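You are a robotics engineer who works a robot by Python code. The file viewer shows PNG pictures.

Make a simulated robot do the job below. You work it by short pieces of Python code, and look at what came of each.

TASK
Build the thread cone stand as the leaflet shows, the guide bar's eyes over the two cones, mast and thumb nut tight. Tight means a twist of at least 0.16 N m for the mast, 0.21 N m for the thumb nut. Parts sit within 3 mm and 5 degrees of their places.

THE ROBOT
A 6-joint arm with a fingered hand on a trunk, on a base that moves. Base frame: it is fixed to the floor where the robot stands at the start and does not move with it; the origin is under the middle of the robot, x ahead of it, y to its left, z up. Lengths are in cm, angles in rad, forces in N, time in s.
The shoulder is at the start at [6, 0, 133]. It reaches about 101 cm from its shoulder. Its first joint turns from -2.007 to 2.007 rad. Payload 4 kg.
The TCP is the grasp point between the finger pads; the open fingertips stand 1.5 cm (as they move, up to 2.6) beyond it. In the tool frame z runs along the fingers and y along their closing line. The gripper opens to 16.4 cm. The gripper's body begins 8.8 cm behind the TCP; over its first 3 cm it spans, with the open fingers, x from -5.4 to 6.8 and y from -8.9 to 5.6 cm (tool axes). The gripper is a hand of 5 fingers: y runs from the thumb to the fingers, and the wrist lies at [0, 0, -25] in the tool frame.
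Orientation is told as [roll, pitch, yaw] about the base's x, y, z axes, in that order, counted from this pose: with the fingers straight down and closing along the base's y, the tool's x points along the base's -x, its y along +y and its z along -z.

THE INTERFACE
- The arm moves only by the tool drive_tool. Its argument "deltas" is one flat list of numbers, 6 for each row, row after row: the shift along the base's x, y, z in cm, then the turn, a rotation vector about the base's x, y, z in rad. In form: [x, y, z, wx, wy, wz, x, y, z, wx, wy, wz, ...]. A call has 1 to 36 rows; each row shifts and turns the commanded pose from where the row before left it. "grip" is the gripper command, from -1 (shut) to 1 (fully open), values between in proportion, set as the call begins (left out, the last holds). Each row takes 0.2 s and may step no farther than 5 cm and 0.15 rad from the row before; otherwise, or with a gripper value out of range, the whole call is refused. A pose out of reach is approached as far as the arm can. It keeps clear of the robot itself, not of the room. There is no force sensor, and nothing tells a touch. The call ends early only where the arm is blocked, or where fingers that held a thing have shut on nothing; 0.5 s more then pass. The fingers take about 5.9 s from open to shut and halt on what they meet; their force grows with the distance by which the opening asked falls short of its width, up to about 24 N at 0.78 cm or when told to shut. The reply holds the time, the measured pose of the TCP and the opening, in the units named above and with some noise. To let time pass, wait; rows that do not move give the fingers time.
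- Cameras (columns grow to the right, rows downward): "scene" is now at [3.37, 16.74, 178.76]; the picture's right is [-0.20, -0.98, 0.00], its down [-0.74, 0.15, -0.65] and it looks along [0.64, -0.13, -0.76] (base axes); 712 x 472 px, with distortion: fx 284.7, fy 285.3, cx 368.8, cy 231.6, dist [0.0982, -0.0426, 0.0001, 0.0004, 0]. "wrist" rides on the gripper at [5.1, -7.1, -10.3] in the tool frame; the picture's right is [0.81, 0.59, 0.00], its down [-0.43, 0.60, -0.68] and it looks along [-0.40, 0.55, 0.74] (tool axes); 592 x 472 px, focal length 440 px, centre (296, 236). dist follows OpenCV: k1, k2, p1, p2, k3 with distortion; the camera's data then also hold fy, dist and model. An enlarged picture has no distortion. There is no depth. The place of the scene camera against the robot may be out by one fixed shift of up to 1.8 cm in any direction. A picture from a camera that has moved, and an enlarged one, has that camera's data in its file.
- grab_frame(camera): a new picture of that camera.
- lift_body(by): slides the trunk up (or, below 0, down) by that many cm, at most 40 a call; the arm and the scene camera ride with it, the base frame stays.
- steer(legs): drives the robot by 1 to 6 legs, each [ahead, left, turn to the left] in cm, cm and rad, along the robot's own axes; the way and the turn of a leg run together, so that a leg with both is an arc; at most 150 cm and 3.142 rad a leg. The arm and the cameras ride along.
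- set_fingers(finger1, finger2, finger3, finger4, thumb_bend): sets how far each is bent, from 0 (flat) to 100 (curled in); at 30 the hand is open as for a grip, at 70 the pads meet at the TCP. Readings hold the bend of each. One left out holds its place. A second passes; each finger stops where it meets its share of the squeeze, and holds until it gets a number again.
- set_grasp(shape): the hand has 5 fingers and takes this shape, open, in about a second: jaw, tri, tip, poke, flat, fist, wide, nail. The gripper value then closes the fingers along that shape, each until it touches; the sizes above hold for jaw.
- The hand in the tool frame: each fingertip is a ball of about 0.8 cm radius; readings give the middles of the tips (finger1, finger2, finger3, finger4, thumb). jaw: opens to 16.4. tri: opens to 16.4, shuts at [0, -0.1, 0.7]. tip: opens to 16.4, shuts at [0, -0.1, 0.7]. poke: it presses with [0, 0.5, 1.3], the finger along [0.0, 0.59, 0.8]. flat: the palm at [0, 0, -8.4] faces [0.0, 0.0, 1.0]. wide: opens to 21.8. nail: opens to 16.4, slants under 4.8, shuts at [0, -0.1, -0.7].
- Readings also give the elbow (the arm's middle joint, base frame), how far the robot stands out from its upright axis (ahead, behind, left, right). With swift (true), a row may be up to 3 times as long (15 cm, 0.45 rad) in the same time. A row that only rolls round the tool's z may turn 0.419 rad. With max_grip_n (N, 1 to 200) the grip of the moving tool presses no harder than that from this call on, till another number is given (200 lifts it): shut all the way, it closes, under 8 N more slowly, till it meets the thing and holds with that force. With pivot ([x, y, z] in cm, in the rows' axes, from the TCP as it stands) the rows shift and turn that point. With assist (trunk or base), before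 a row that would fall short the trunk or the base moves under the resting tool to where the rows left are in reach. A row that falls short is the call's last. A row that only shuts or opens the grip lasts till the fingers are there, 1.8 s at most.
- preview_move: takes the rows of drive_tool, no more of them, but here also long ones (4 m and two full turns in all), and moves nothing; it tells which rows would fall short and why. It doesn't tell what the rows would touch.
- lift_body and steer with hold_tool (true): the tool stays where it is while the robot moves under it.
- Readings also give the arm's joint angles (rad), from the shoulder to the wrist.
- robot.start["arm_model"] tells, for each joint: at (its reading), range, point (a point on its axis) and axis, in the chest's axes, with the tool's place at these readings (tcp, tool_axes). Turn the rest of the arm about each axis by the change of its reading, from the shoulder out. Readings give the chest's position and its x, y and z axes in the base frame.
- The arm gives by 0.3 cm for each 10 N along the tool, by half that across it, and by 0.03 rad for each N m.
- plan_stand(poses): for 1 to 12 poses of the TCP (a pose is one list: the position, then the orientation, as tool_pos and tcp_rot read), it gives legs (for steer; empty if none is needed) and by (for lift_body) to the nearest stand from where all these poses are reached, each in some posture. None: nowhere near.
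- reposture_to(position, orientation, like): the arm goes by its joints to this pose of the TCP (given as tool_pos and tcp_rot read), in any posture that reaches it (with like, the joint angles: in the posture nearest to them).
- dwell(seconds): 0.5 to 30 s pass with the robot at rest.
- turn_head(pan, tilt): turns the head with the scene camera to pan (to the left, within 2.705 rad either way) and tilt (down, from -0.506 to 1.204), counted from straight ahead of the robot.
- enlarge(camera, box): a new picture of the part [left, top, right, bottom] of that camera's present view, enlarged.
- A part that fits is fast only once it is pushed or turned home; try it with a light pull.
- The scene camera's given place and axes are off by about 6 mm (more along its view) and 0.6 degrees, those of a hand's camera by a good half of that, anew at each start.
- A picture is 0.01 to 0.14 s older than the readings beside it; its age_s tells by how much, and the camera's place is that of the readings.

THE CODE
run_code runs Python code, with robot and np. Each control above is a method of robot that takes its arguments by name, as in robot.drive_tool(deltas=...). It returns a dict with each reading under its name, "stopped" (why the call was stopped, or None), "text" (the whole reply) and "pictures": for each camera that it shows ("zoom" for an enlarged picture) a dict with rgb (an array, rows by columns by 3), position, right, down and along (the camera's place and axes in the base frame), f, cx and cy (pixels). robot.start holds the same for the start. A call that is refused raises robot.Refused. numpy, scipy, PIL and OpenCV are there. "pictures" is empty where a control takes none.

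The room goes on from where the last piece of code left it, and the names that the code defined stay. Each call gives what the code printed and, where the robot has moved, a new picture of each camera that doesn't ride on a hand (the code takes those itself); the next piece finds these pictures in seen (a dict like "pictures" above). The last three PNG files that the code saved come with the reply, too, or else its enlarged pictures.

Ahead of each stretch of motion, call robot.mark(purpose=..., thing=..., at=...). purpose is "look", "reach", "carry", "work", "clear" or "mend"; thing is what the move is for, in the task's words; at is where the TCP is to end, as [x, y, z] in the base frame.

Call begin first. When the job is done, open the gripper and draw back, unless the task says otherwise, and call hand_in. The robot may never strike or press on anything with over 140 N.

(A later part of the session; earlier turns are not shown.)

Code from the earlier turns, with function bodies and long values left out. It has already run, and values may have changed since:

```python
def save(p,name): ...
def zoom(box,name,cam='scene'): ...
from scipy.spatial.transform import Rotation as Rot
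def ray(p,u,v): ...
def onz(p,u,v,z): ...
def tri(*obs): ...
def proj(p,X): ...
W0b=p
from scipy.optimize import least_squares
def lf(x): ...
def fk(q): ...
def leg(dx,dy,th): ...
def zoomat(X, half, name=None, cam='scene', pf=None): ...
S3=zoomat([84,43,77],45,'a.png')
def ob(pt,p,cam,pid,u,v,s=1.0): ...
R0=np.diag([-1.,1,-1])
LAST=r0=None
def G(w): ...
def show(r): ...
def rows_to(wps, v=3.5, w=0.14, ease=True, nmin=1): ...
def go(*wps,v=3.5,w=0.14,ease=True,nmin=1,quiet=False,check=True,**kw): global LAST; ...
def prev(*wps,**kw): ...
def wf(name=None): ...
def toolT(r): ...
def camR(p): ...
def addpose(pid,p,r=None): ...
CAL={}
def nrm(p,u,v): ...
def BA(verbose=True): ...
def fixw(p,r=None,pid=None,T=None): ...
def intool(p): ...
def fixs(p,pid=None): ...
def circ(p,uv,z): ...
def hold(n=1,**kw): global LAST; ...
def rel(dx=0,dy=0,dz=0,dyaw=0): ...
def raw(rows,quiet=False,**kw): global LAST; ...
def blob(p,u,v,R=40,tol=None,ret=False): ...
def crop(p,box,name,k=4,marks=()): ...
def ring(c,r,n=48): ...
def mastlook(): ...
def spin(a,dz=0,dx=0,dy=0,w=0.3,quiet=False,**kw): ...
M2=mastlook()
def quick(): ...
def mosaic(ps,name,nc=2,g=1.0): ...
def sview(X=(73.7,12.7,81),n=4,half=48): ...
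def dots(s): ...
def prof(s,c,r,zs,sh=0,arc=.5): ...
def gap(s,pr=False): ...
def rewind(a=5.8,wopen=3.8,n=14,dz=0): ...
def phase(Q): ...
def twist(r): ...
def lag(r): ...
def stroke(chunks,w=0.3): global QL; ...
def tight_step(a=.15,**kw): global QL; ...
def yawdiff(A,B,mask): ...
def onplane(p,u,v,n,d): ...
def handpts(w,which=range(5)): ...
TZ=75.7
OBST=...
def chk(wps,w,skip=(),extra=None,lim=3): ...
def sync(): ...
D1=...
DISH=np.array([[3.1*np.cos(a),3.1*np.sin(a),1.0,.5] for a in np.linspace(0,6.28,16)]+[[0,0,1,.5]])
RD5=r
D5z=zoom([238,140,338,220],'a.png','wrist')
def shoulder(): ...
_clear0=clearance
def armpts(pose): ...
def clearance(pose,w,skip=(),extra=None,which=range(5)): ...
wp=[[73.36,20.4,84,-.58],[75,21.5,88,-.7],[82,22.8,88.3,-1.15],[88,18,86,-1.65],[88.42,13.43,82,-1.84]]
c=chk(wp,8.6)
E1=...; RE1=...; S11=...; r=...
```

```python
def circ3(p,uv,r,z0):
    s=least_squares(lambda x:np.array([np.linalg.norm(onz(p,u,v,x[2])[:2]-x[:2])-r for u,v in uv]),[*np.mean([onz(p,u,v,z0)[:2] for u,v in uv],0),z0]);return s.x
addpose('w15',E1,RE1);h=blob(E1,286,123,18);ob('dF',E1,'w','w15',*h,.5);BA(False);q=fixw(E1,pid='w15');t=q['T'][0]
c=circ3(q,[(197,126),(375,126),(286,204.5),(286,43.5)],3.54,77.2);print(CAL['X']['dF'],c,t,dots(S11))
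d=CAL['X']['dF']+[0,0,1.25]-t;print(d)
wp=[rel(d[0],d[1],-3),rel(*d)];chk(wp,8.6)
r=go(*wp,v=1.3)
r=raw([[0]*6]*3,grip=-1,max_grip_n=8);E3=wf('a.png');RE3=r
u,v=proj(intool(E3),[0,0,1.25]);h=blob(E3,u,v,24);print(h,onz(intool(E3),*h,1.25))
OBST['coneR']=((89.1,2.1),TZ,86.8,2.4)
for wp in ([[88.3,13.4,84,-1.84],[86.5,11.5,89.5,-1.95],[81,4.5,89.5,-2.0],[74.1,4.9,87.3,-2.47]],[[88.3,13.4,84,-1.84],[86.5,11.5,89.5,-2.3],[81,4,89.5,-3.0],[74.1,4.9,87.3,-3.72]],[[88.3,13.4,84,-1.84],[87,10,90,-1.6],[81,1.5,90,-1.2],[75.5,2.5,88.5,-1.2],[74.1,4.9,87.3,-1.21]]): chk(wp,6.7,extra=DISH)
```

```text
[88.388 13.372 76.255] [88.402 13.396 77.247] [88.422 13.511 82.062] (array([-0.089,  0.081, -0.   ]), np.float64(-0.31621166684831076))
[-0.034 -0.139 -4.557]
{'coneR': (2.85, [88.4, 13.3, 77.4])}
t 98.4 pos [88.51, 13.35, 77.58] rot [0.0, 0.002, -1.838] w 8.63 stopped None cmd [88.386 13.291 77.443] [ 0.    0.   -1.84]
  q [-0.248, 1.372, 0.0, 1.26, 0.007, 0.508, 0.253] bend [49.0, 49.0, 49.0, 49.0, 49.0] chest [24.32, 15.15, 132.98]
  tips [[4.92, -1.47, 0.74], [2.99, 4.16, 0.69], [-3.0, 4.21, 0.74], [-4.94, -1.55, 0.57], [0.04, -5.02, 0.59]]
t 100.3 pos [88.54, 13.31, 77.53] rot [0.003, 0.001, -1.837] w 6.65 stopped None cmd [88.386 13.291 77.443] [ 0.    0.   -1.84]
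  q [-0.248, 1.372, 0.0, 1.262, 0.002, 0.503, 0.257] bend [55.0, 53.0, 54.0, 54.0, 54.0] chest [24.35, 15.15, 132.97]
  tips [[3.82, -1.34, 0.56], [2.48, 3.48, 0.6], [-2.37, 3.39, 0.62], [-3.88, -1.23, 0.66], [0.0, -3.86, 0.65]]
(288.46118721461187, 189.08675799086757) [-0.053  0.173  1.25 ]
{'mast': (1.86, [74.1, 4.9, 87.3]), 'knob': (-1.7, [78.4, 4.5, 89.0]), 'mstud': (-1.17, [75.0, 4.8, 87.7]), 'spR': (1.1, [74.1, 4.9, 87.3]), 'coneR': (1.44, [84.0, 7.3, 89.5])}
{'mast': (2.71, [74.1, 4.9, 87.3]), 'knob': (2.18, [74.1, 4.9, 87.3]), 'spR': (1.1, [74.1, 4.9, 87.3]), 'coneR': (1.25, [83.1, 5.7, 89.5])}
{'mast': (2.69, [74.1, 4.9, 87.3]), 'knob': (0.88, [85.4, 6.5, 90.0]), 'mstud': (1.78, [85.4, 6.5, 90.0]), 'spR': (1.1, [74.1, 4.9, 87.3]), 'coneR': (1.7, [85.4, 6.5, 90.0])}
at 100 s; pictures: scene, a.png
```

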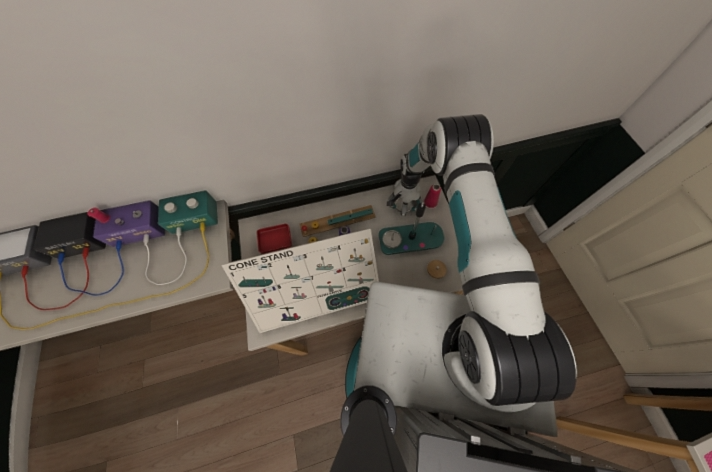

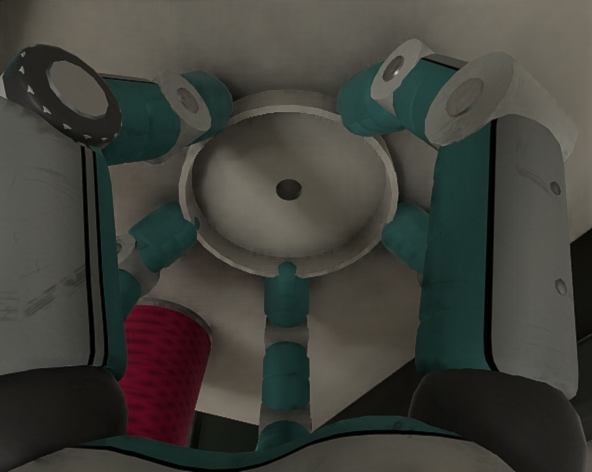

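```python
robot.mark(purpose='carry',thing='second dish',at=[74.1,4.9,78.8])
wp=[[88.3,13.4,84,-1.84],[86.5,11.5,89.7,-2.3],[81,4,89.7,-3.0],[74.15,4.95,87.3,-3.72]]
r=go(*wp,v=2.5,w=.13);E4=wf('a.png');RE4=r;E4z=zoom([170,50,410,290],'b.png','wrist');E4y=zoom([238,40,338,120],'c.png','wrist')
```

```text
t 104.5 pos [73.95, 4.85, 87.38] rot [0.006, 0.0, 2.561] w 6.68 stopped None cmd [74.15  4.95 87.3 ] [0.    0.    2.563]
  q [-0.063, 0.942, 0.0, 1.943, -0.017, 0.26, 1.976] bend [55.0, 53.0, 54.0, 54.0, 54.0] chest [24.3, 15.1, 132.97]
  tips [[3.82, -1.34, 0.56], [2.49, 3.37, 0.6], [-2.49, 3.31, 0.63], [-3.87, -1.25, 0.56], [0.0, -3.86, 0.65]]
at 104 s; pictures: scene, a.png, b.png, c.png
```

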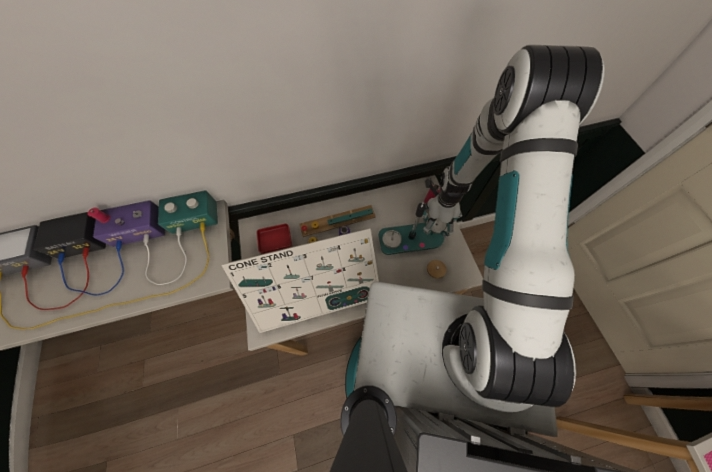

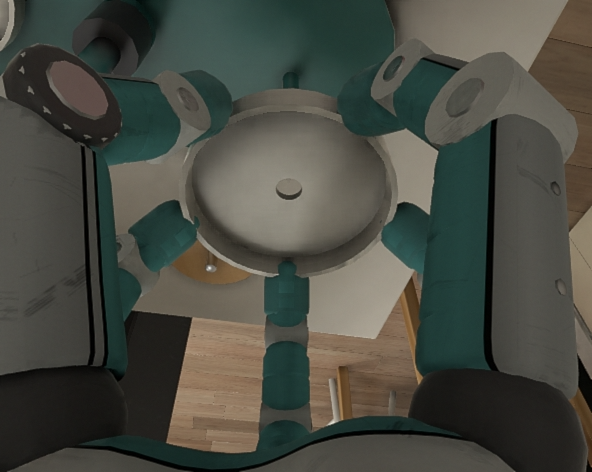

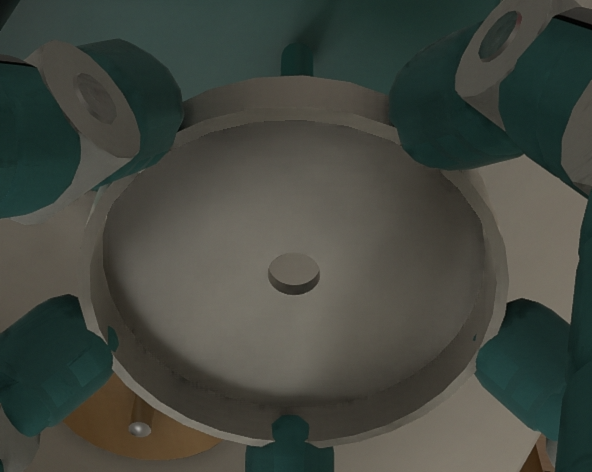

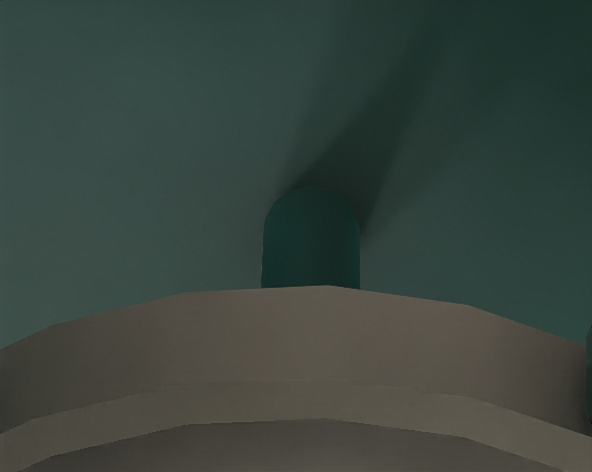

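```python
q=fixw(E4y,RE4);t,Rt=q['T'];print('tool',t)
sp=circ(q,[(264,232),(277,200),(312,185),(346,200),(360,232)],77.33);print('spindle root',sp)
rim=circ3(intool(E4z),[(78,268),(509,280),(296,112),(182,420),(400,424)],3.54,.25);print('rim',rim)
hl=onz(intool(E4z),294,273.5,1.25);H=t+Rt@hl;print(hl,'hole world',H)
d=(np.array([74.06,4.9])+sp[0][:2])/2-H[:2];print(d)
r=go(rel(d[0],d[1],-.8),rel(d[0],d[1],-1.85),v=.5)
E5=wf();RE5=r;E5z=zoom([238,140,338,220],'a.png','wrist')
```

```text
tool [73.986  4.816 87.377]
spindle root (array([73.926,  4.707,  0.396]), 0.003)
rim [-0.106  0.28   0.509]
[-0.038  0.182  1.25 ] hole world [73.85   4.677 86.129]
[0.143 0.126]
t 105.8 pos [74.25, 5.11, 85.47] rot [0.007, -0.002, 2.563] w 6.68 stopped None cmd [74.293  5.076 85.45 ] [0.    0.    2.563]
  q [-0.068, 0.993, 0.0, 1.909, -0.023, 0.243, 1.984] bend [55.0, 53.0, 54.0, 54.0, 54.0] chest [24.33, 15.14, 132.94]
  tips [[3.78, -1.17, 0.58], [2.57, 3.46, 0.6], [-2.39, 3.34, 0.61], [-3.92, -1.19, 0.6], [0.0, -3.86, 0.65]]
at 106 s; pictures: scene, a.png
```

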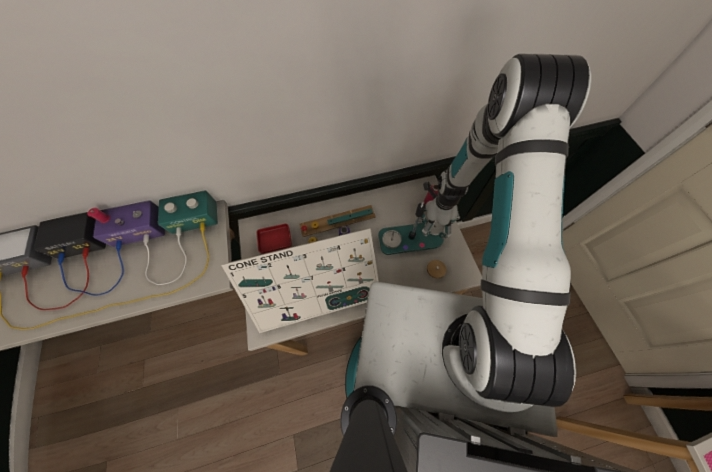

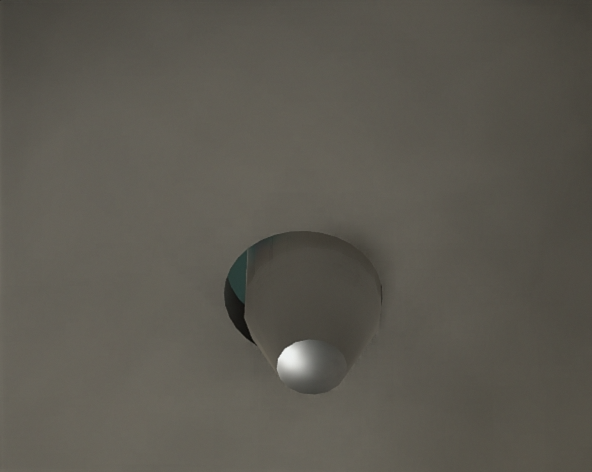

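```python
print(onz(fixw(E5z,RE5),311.5,366,84.74))
wp=[rel(.0,-.12,-1.0),rel(.0,-.12,-6.62)];chk(wp,7,skip=['spR'])
r=go(*wp,v=1.0);E6=wf();RE6=r
robot.mark(purpose='clear',thing='second dish',at=[74.2,4.9,87])
raw([[0,0,-.03,0,0,0],[0]*6],grip=G(8.4),quiet=True);E7=wf();RE7=LAST;mosaic([E6,E7],'a.png')
# adapters and purple cone from earlier pictures
print('y1',CAL['X']['y1']);zt=CAL['X']['y1'][2]
q=fixs(S3,'s1');print('y2',onz(q,205.5,387.5,zt),'coneP',onz(q,456,306,CAL['X']['coneR'][2]),'nut',onz(q,225,264.5,78),'washer',onz(q,139.5,289.5,77.6),'eyeL',onz(q,353,237,78.1))
q=fixw(M2[0],pid='w11');c=CAL['X']['y1']
crop(M2[0],(480,0,592,100),'b.png',8,[(proj(q,ring(c,1.4)),(255,0,0)),(proj(q,ring([c[0],c[1],76],2.2)),(0,255,255)),(proj(q,ring([c[0],c[1],79.8],1.8)),(0,0,255))])
```

```text
[73.899  4.823 84.74 ]
{'mast': (2.51, [74.3, 5.0, 84.8]), 'knob': (2.03, [74.3, 5.0, 84.8]), 'mstud': (2.9, [74.3, 5.0, 78.8]), 'foot': (2.05, [74.3, 5.0, 78.8])}
t 107.8 pos [74.32, 5.12, 78.97] rot [0.001, -0.002, 2.562] w 6.68 stopped None cmd [74.293  4.956 78.83 ] [0.    0.    2.563]
  q [-0.061, 1.171, 0.0, 1.789, 0.01, 0.182, 1.948] bend [55.0, 53.0, 54.0, 54.0, 54.0] chest [24.28, 15.18, 132.95]
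  tips [[3.78, -1.17, 0.58], [2.57, 3.46, 0.6], [-2.47, 3.4, 0.64], [-3.91, -1.32, 0.54], [0.0, -3.86, 0.65]]
y1 [74.502 30.443 80.709]
y2 [74.631 49.977 80.709] coneP [74.558 37.821 86.942] nut [82.457 49.373 78.   ] washer [81.709 53.638 77.6  ] eyeL [83.299 43.036 78.1  ]
at 110 s; pictures: scene, a.png, b.png
```

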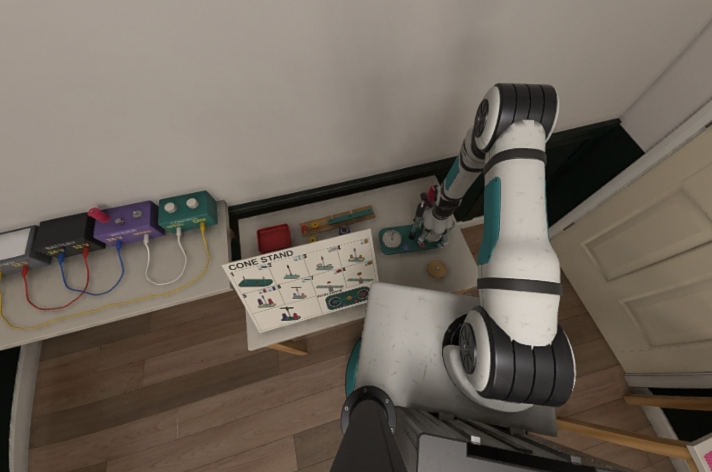

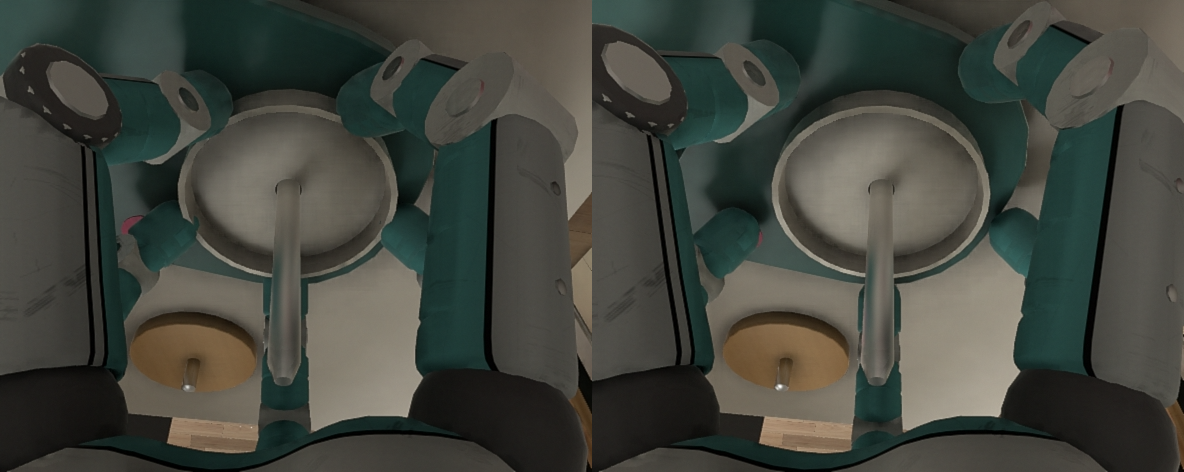

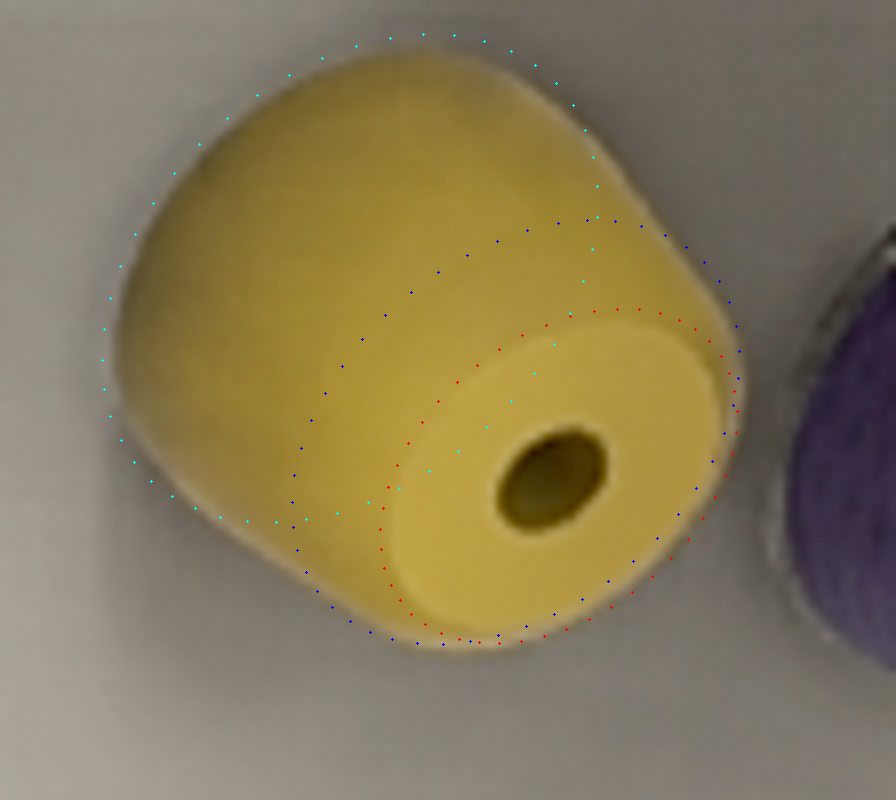

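```python
TZ=76.0
def setcone(k,c,z0=76.0):
    for n in('a','b','c','d'): OBST.pop(k+n,None)
    OBST.pop(k,None)
    if c is not None:
        OBST[k+'a']=(c,z0,z0+3,2.9);OBST[k+'b']=(c,z0,z0+6.5,2.6);OBST[k+'c']=(c,z0,z0+9.6,2.25);OBST[k+'d']=(c,z0,z0+11,1.45)
setcone('coneR',(89.1,2.08));setcone('coneP',(74.56,37.8));OBST['y1']=((74.5,30.45),76,80.7,2.0);OBST['y2']=((74.6,50),76,80.7,2.0)
print('strut',onz(fixw(W0b,pid='w0'),451,208,76.3),onz(fixw(D1,pid='w14'),310,381,76.3),onz(fixw(D1,pid='w14'),420,343,76.3))
print('coneP base',circ(fixw(D1,pid='w14'),[(157,404),(170,393),(195,388),(218,393),(228,405)],76))
wp=[[74.3,4.9,84,-3.72],[75.5,3.2,89,-3.6],[82,3.5,91.5,-3.5],[86,13,92,-3.6],[82,25,91.5,-3.75],[75.5,30,89.5,-3.77],[74.55,30.45,85,-3.77]]
c=chk(wp,(8.4,5.4))
wp2=[[74.3,4.9,86,-3.72],[74.3,4.9,99,-3.72],[74.3,8,105,-3.72],[74.5,20,105,-3.75],[75,29.5,98,-3.77],[74.55,30.45,85,-3.77]]
c2=chk(wp2,(8.4,5.4));prev(*wp);prev(*wp2)
```

```text
strut [68.304 38.086 76.3  ] [64.207 36.847 76.3  ] [55.852 34.936 76.3  ]
coneP base (array([74.319, 37.639,  2.825]), 0.218)
{'mast': (2.53, [74.3, 5.0, 79.5]), 'knob': (2.08, [74.3, 4.9, 82.9]), 'foot': (2.05, [74.3, 5.0, 79.5]), 'spR': (2.8, [74.7, 4.0, 86.9]), 'conePb': (2.17, [74.5, 30.4, 85.0]), 'conePc': (1.19, [74.5, 30.4, 85.0]), 'conePd': (1.82, [74.5, 30.4, 85.0]), 'leaf': (2.84, [75.0, 30.2, 88.4])}
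{'mast': (2.53, [74.3, 4.9, 79.5]), 'knob': (1.91, [74.3, 4.9, 96.2]), 'mstud': (1.19, [74.4, 16.9, 105.0]), 'foot': (2.06, [74.3, 4.9, 79.5]), 'conePb': (2.17, [74.6, 30.4, 85.0]), 'conePc': (1.19, [74.6, 30.4, 85.0]), 'conePd': (1.82, [74.6, 30.4, 85.0]), 'leaf': (1.49, [75.0, 29.6, 97.5])}
17 rows every row is in reach
fingertips at the last pose, as now bent (base frame): [[79.6, 28.9, 84.3], [74.5, 25.4, 84.4], [69.4, 28.8, 84.3], [71.4, 34.8, 84.3], [77.4, 34.4, 84.4]]
20 rows every row is in reach
fingertips at the last pose, as now bent (base frame): [[79.6, 28.9, 84.3], [74.5, 25.4, 84.4], [69.4, 28.9, 84.3], [71.4, 34.8, 84.3], [77.4, 34.4, 84.4]]
at 110 s; pictures: scene
```

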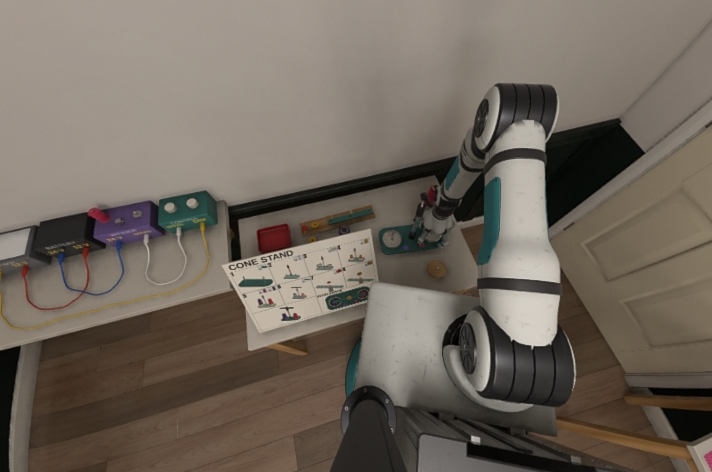

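```python
OBST['fin']=((67.5,37.7),76,80,.8);OBST['fin2']=((66.3,37.5),76,86,.8);OBST['fin3']=((64.5,37.2),76,96,.8)
robot.mark(purpose='reach',thing='first cone adapter',at=[74.5,30.45,79.5])
wp=[[74.3,4.9,84,-3.72],[75.5,3.2,89,-3.6],[82,3.5,91.5,-3.5],[86,13,92,-3.6],[82,25,91.5,-3.75],[75.5,30,89.5,-3.77],[74.55,30.4,86,-3.77]]
raw([[0,0,1.2,0,0,0]],quiet=True) if False else None
r=go(*wp,v=3,grip=G(7.6));Y1=wf('a.png');RY1=r;Y1z=zoom([220,50,360,190],'b.png','wrist');S12=sview((75,24,84));save(S12,'c.png')
```

```text
t 114.0 pos [74.5, 30.62, 85.75] rot [0.003, 0.0, 2.517] w 7.7 stopped None cmd [74.55 30.4  86.  ] [0.    0.    2.513]
  q [-0.616, 1.007, 0.0, 1.836, 0.002, 0.298, 2.555] bend [52.0, 52.0, 51.0, 52.0, 51.0] chest [24.31, 15.2, 132.91]
  tips [[4.39, -1.32, 0.59], [2.71, 3.61, 0.73], [-2.77, 3.83, 0.68], [-4.42, -1.4, 0.61], [-0.01, -4.6, 0.6]]
at 114 s; pictures: scene, a.png, b.png, c.png
```

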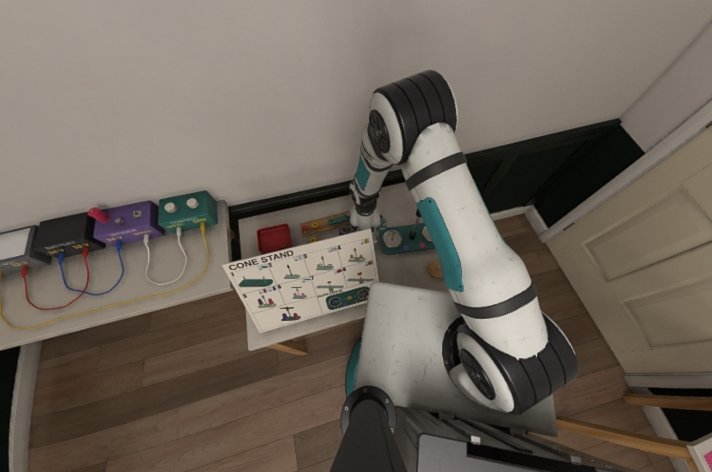

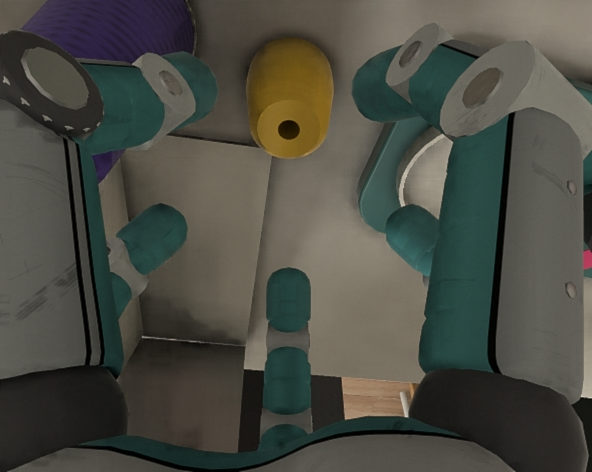

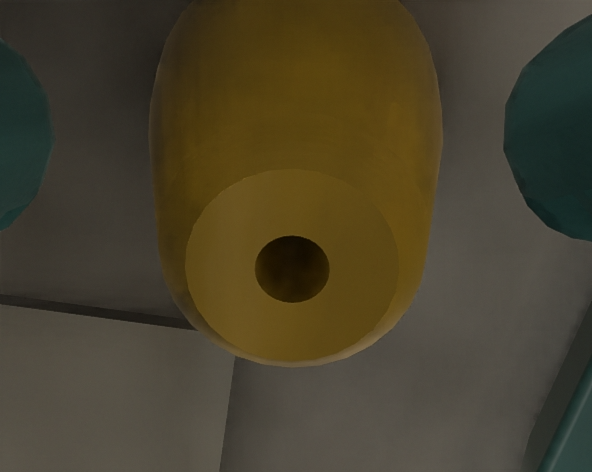

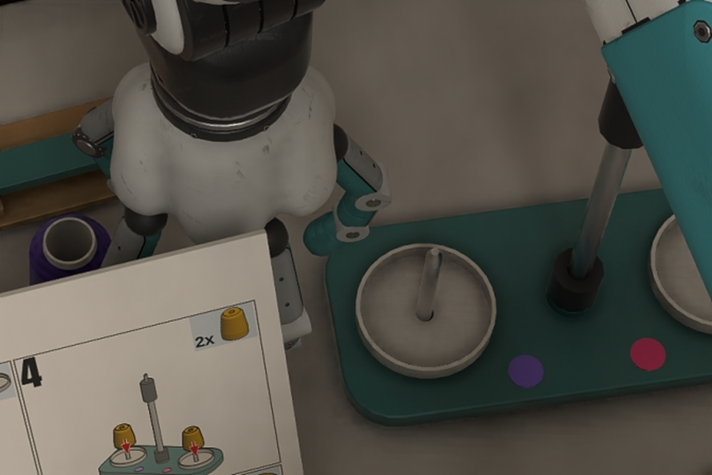

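```python
addpose('w16',Y1,RY1);ob('y1',Y1z,'w','w16',292,269,1.5);BA(False);q=fixw(Y1z,pid='w16');t=q['T'][0];c=CAL['X']['y1']
print(c,t,circ(q,[(185,268),(292,169),(400,268),(292,361)],c[2]),circ(q,[(255,269),(292,235.5),(329.5,269),(292,302.5)],c[2]),dots(S12))
d=np.array([c[0],c[1],79.4])-t;print(d)
wp=[rel(d[0],d[1],-2.5),rel(*d)];chk(wp,(6.5,5),skip=['y1'])
r=go(*wp,v=1.4,grip=G(5.0))
r=raw([[0]*6]*3,grip=-1,max_grip_n=8);Y2=wf('a.png');RY2=r;Y2z=zoom([200,120,380,300],'b.png','wrist')
```

```text
[74.467 30.46  80.739] [74.491 30.503 85.823] (array([74.459, 30.453,  1.284]), 0.006) (array([74.459, 30.456,  0.447]), 0.0) (array([-0.074,  0.051, -0.   ]), np.float64(-0.41965184198909933))
[-0.024 -0.044 -6.423]
{'spL': (2.41, [74.5, 30.4, 80.9]), 'conePa': (1.11, [74.5, 30.4, 79.6]), 'conePb': (0.66, [74.5, 30.4, 79.6]), 'conePc': (0.9, [74.5, 30.4, 79.6]), 'conePd': (1.7, [74.5, 30.4, 79.6])}
t 115.7 pos [74.45, 30.38, 79.51] rot [0.003, -0.002, 2.517] w 5.17 stopped None cmd [74.526 30.356 79.577] [0.    0.    2.513]
  q [-0.614, 1.175, 0.0, 1.726, 0.005, 0.241, 2.552] bend [59.0, 59.0, 59.0, 59.0, 57.0] chest [24.31, 15.22, 132.91]
  tips [[2.94, -0.89, 0.46], [1.71, 2.54, 0.59], [-1.79, 2.52, 0.45], [-2.95, -0.89, 0.64], [0.06, -3.35, 0.64]]
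t 117.5 pos [74.44, 30.38, 79.52] rot [0.002, -0.002, 2.517] w 2.96 stopped None cmd [74.526 30.356 79.577] [0.    0.    2.513]
  q [-0.614, 1.173, 0.0, 1.726, 0.005, 0.241, 2.55] bend [62.0, 62.0, 63.0, 62.0, 62.0] chest [24.31, 15.21, 132.9]
  tips [[2.29, -0.67, 0.7], [1.39, 1.94, 0.61], [-1.27, 1.66, 0.68], [-2.15, -0.74, 0.72], [0.01, -2.34, 0.74]]
at 118 s; pictures: scene, a.png, b.png
```

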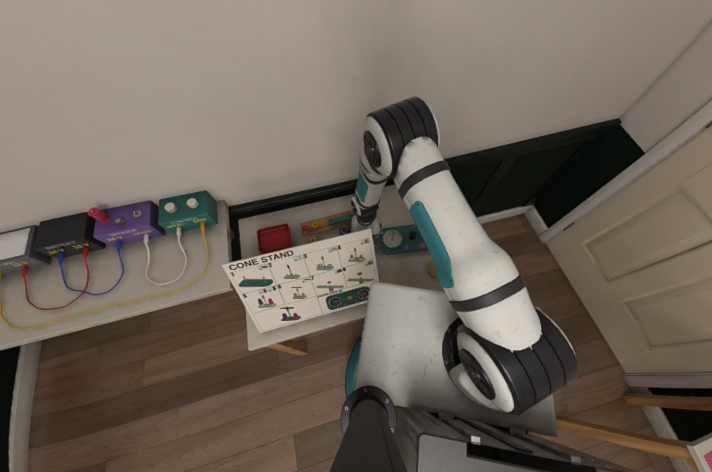

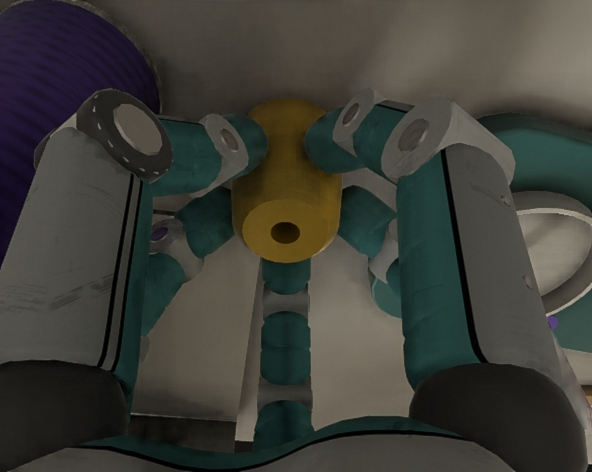

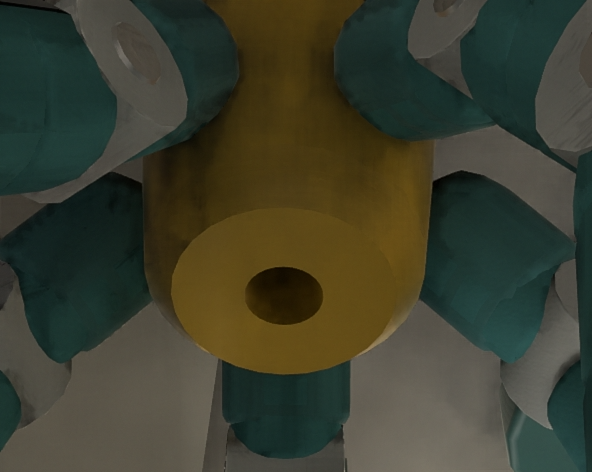

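```python
print(circ3(intool(Y2z),[(171,290),(285,208),(398,292),(284,374)],1.284,-1.2),onz(intool(Y2z),284,295.5,-1.22))
ADP=np.array([[1.5*np.cos(a),1.5*np.sin(a),2.9,.65] for a in np.linspace(0,6.28,10)]+[[0,0,2.9,.65]])
OBST.pop('y1')
wp=[[74.55,30.2,85,-3.77],[75,28,89.6,-3.7],[74.5,23.5,89.9,-3.3],[73.4,20.4,89.2,-3.09]]
c=chk(wp,3.0,extra=ADP)
if c>.6:
    robot.mark(purpose='carry',thing='first cone adapter',at=[73.3,20.4,81.1])
    r=go(*wp,v=2.2,w=.11);Y3=wf('a.png');RY3=r;Y3z=zoom([200,120,380,300],'b.png','wrist');Y3y=zoom([218,30,358,142],'c.png','wrist')
```

```text
[ 0.001  0.022 -1.166] [ 0.033 -0.031 -1.22 ]
{'mast': (2.7, [73.4, 20.4, 89.2]), 'knob': (2.04, [73.4, 20.4, 89.2]), 'spL': (0.95, [73.4, 20.4, 89.2]), 'conePa': (1.87, [74.5, 30.4, 80.3]), 'conePb': (0.91, [74.5, 30.4, 80.3]), 'conePc': (0.97, [74.5, 30.4, 80.3]), 'conePd': (1.77, [74.5, 30.4, 80.3]), 'leaf': (2.95, [74.8, 29.1, 88.4])}
t 120.4 pos [73.42, 20.53, 89.09] rot [0.002, -0.003, -3.086] w 2.96 stopped None cmd [73.4 20.4 89.2] [ 0.    0.   -3.09]
  q [-0.41, 0.883, 0.0, 1.998, 0.0, 0.262, 1.672] bend [62.0, 62.0, 63.0, 62.0, 62.0] chest [24.25, 15.18, 132.95]
  tips [[2.29, -0.67, 0.7], [1.39, 1.94, 0.61], [-1.27, 1.66, 0.68], [-2.22, -0.8, 0.67], [0.01, -2.34, 0.74]]
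at 120 s; pictures: scene, a.png, b.png, c.png
```

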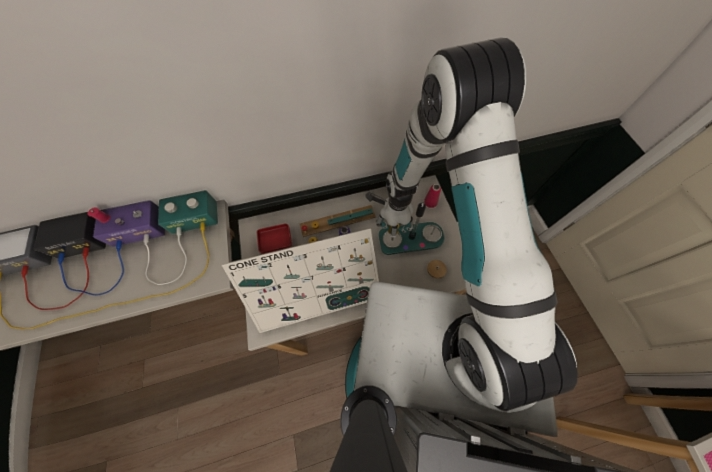

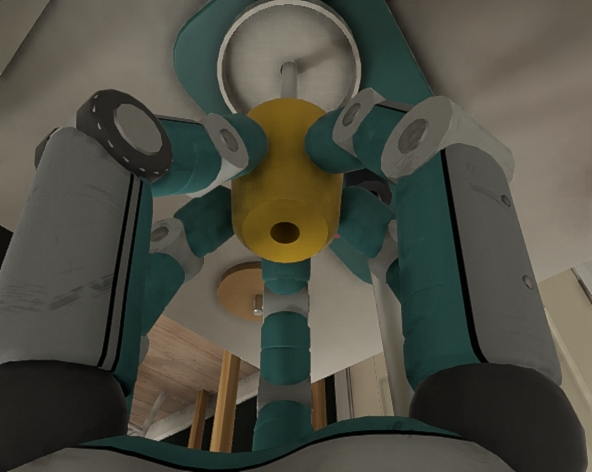

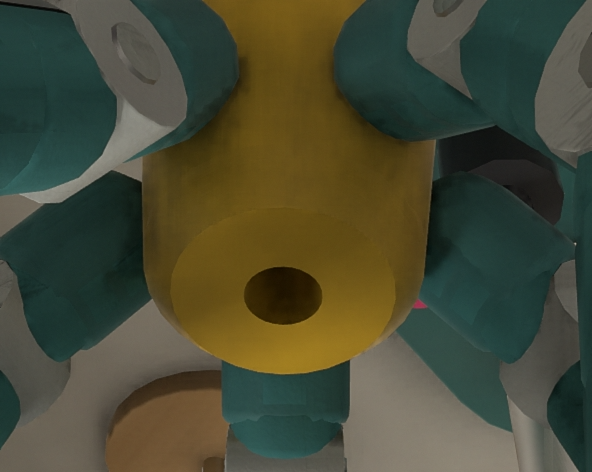

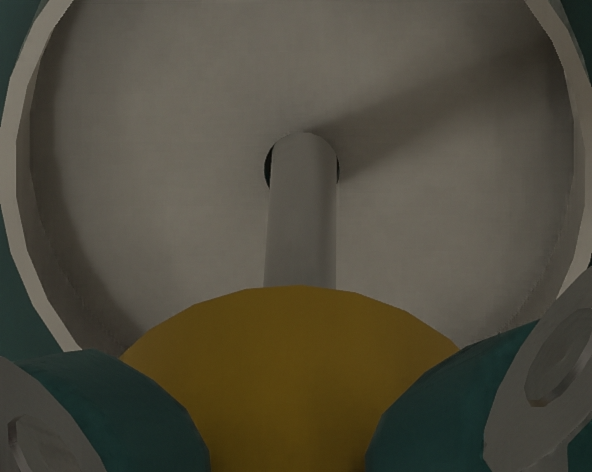

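```python
q=fixw(Y3y,RY3);t,Rt=q['T'];print('tool',t)
for z in(77.55,77.75): print(onz(q,304,165,z))
print('bottom in tool',circ(intool(Y3y),[(122,357),(190,304),(245,288),(300,285),(355,292),(405,312),(463,346)],3.55))
sp=(onz(q,304,165,77.7)[:2]+[73.32,20.42])/2;H=t+Rt@[0.02,0,3.5];d=sp-H[:2];print(d)
r=go(rel(d[0],d[1],-.6),rel(d[0],d[1],-2.0),v=.45)
Y4=wf('a.png');RY4=r;Y4z=zoom([200,120,380,300],'b.png','wrist')
```

```text
tool [73.4   20.533 89.139]
[73.268 20.407 77.55 ]
[73.314 20.472 77.75 ]
bottom in tool (array([ 0.039, -0.008,  2.033]), 0.022)
[-0.096 -0.093]
t 121.8 pos [73.41, 20.3, 87.24] rot [0.002, -0.003, -3.088] w 2.95 stopped None cmd [73.304 20.307 87.2  ] [ 0.    0.   -3.09]
  q [-0.405, 0.932, 0.0, 1.974, 0.002, 0.236, 1.667] bend [62.0, 62.0, 63.0, 62.0, 62.0] chest [24.26, 15.21, 132.95]
  tips [[2.29, -0.67, 0.7], [1.39, 1.94, 0.61], [-1.27, 1.66, 0.68], [-2.22, -0.8, 0.67], [0.01, -2.34, 0.74]]
at 122 s; pictures: scene, a.png, b.png
```

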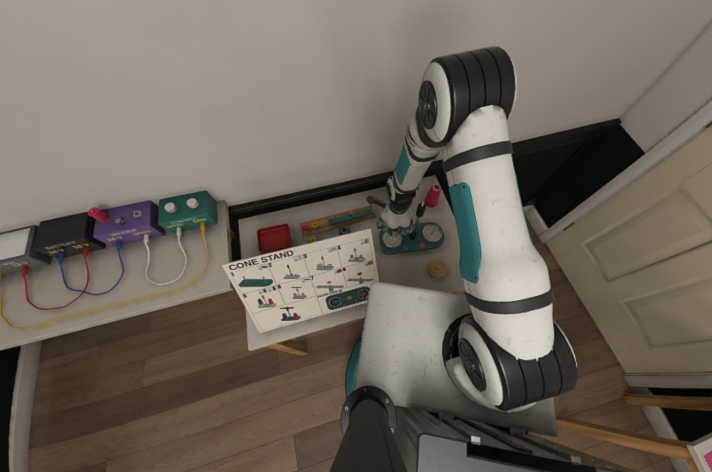

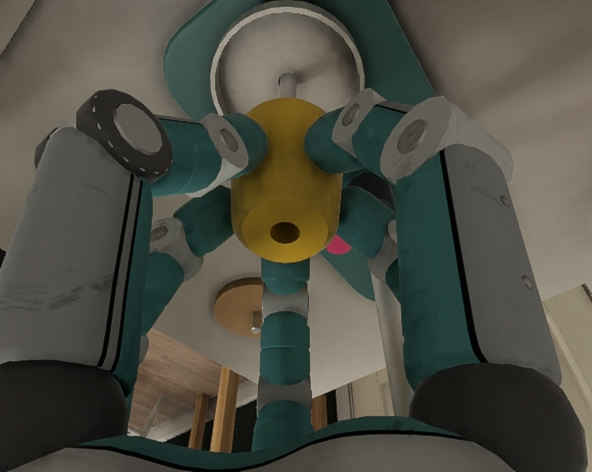

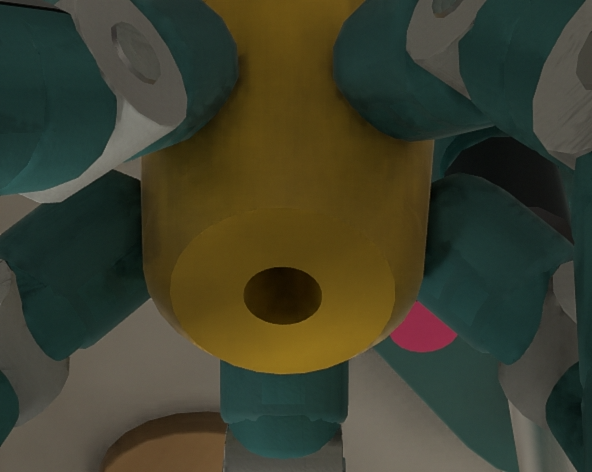

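```python
r=go(rel(-.03,.04,-1),rel(-.03,.04,-6.15),v=.9)
Y5=wf('a.png');RY5=r;Y5z=zoom([200,120,380,300],'b.png','wrist')
```

```text
t 123.7 pos [73.24, 20.36, 81.15] rot [0.002, -0.003, -3.086] w 3.0 stopped None cmd [73.274 20.347 81.05 ] [ 0.    0.   -3.09]
  q [-0.408, 1.1, 0.0, 1.873, -0.002, 0.171, 1.672] bend [62.0, 63.0, 64.0, 62.0, 62.0] chest [24.22, 15.2, 132.96]
  tips [[2.29, -0.67, 0.7], [1.38, 1.86, 0.75], [-1.27, 1.66, 0.68], [-2.22, -0.8, 0.67], [0.01, -2.34, 0.74]]
at 124 s; pictures: scene, a.png, b.png
```

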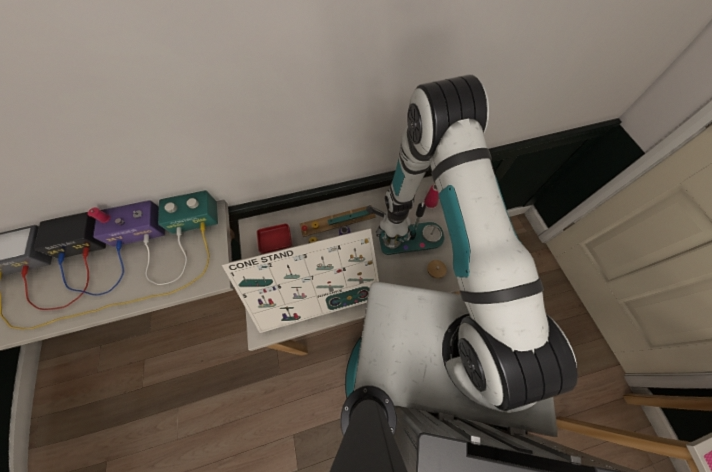

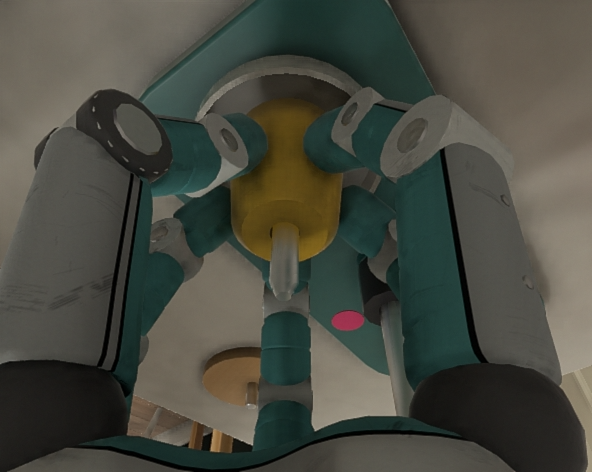

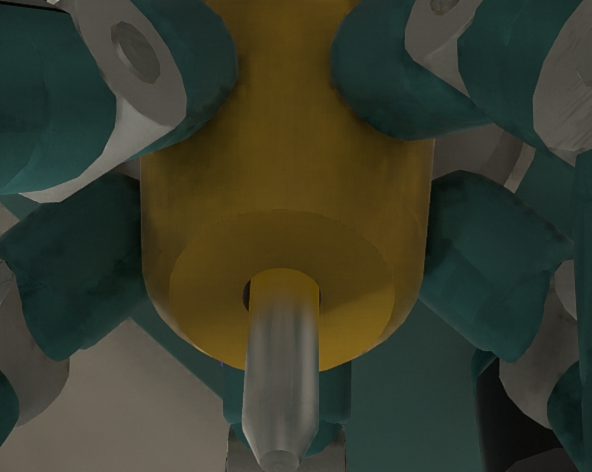

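```python
robot.mark(purpose='clear',thing='first cone adapter',at=[73.3,20.4,88])
raw([[0]*6]*2,grip=G(5.2),quiet=True);Y6=wf()
OBST['aL']=((73.3,20.42),76,82.3,1.9);OBST['tray']=((79,63),76,79.5,6)
wp=[[73.3,20.4,86,-3.09],[75.5,25,90.5,-3.09],[77,37,91.5,-3.09],[75.2,48.5,90.3,-3.09],[74.65,50,85.5,-3.09]]
c=chk(wp,5.2,skip=['aL']);prev(*wp);print({k:round(v,1) for k,v in clearance([74.65,50,79.4,-3.09],5).items() if v<4})
if c>.7:
    robot.mark(purpose='reach',thing='second cone adapter',at=[74.6,50,79.5])
    r=go(*wp,v=3);Z1=wf();RZ1=r;Z1z=zoom([220,50,360,190],'b.png','wrist');mosaic([Y6,Z1],'a.png')
```

```text
{'mast': (2.65, [73.3, 20.3, 81.7]), 'knob': (2.07, [73.3, 20.4, 83.1]), 'spL': (2.11, [73.3, 20.3, 81.7]), 'conePd': (2.82, [76.5, 42.0, 91.3])}
13 rows every row is in reach
fingertips at the last pose, as now bent (base frame): [[77.8, 51.3, 84.8], [76.8, 47.3, 84.8], [72.8, 47.2, 84.9], [71.4, 50.9, 84.8], [74.5, 53.5, 84.8]]
{'y2': np.float64(0.5), 'tray': np.float64(2.4)}
t 128.7 pos [74.62, 49.91, 85.58] rot [0.002, -0.003, -3.088] w 5.25 stopped None cmd [74.65 50.   85.5 ] [ 0.    0.   -3.09]
  q [-0.935, 1.152, 0.0, 1.461, 0.002, 0.529, 2.197] bend [57.0, 57.0, 57.0, 57.0, 57.0] chest [24.3, 15.27, 132.91]
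  tips [[3.24, -1.08, 0.69], [2.05, 2.8, 0.7], [-2.01, 2.73, 0.62], [-3.1, -1.1, 0.67], [-0.04, -3.4, 0.68]]
at 129 s; pictures: scene, b.png, a.png
```

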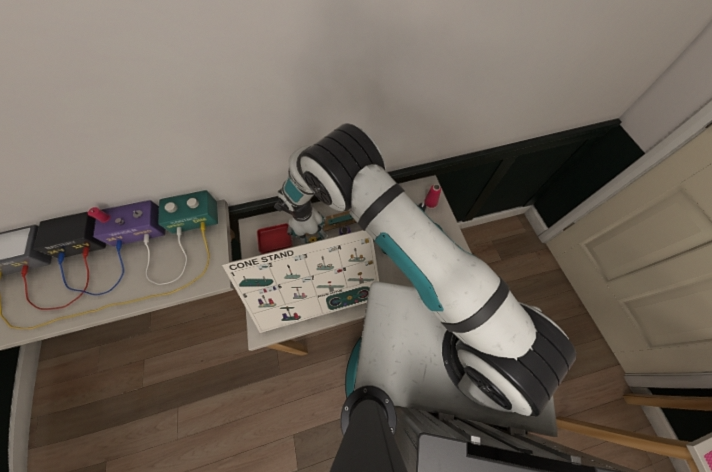

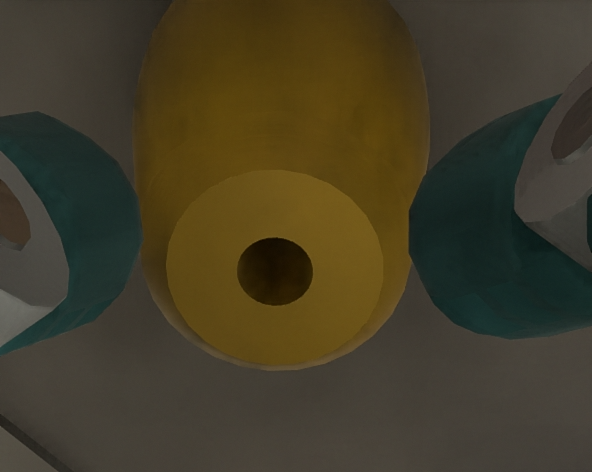

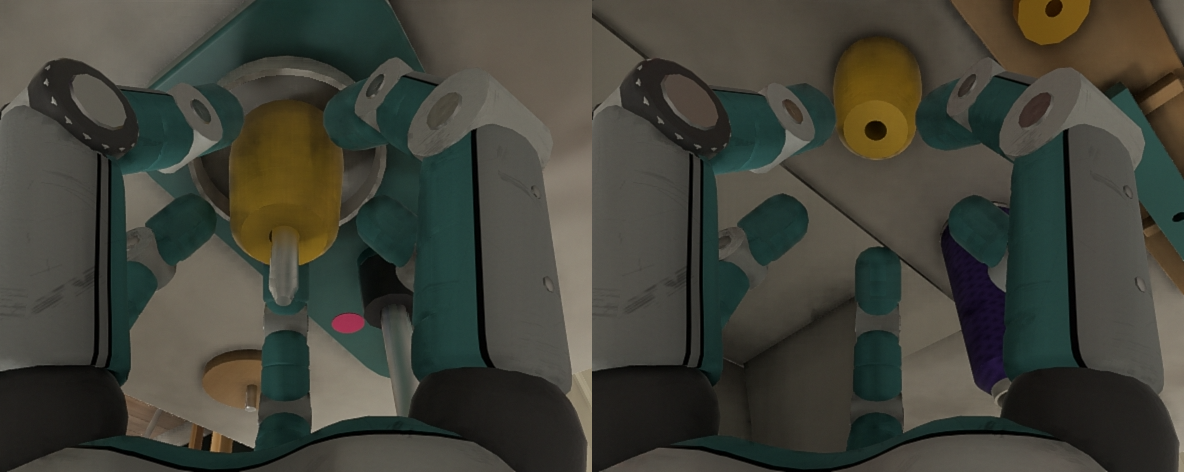

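```python
Z1n=zoom([410,0,510,80],'c.png','wrist')
addpose('w17',Z1,RZ1);ob('y2',Z1z,'w','w17',275,271.5,1.5);ob('y2',S3,'s','s1',205.5,387.5);ob('nut',S3,'s','s1',225,264.5);ob('nut',Z1,'w','w17',461.5,8,.7);BA(False)
q=fixw(Z1z,pid='w17');t=q['T'][0];c=CAL['X']['y2'];c2=circ3(q,[(166,270),(275,170),(384,270),(275,365)],1.284,80.7);print(c,c2,t,CAL['X']['nut'])
c=(c+c2)/2;d=c+[0,0,-1.3]-t;print(d)
wp=[rel(d[0],d[1],-2.5),rel(*d)]
r=go(*wp,v=1.4)
r=raw([[0]*6]*3,grip=-1,max_grip_n=8);Z2=wf('a.png');RZ2=r;Z2z=zoom([200,120,380,300],'b.png','wrist')
OBST.pop('y2')
wp=[[75,50,86,-3.09],[78,46,92.5,-3.15],[84,28,93,-3.35],[85.5,13,93,-3.5],[81,4,92.5,-3.55],[74.1,4.9,89.2,-3.72]]
chk(wp,3,extra=ADP)
```

```text
[74.57  50.035 80.662] [74.605 50.082 80.785] [74.72  49.928 85.585] [82.442 49.462 77.859]
[-0.132  0.13  -6.162]
t 130.2 pos [74.52, 50.15, 79.3] rot [0.002, -0.003, -3.088] w 5.25 stopped None cmd [74.518 50.13  79.338] [ 0.    0.   -3.09]
  q [-0.937, 1.307, 0.0, 1.346, 0.002, 0.49, 2.199] bend [57.0, 57.0, 57.0, 57.0, 57.0] chest [24.32, 15.29, 132.91]
  tips [[3.24, -1.08, 0.69], [2.05, 2.8, 0.7], [-2.01, 2.73, 0.62], [-3.1, -1.1, 0.67], [-0.04, -3.4, 0.68]]
t 132.2 pos [74.52, 50.16, 79.33] rot [0.002, -0.003, -3.088] w 3.01 stopped None cmd [74.518 50.13  79.338] [ 0.    0.   -3.09]
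  q [-0.937, 1.306, 0.0, 1.347, 0.002, 0.489, 2.199] bend [62.0, 62.0, 63.0, 62.0, 63.0] chest [24.31, 15.28, 132.9]
  tips [[2.26, -0.66, 0.71], [1.38, 1.94, 0.73], [-1.34, 1.71, 0.62], [-2.16, -0.62, 0.67], [-0.05, -2.33, 0.68]]
{'mast': (2.67, [75.9, 4.4, 90.2]), 'knob': (2.13, [75.3, 4.6, 89.9]), 'spR': (0.95, [74.1, 4.9, 89.2])}
at 132 s; pictures: scene, c.png, a.png, b.png
```

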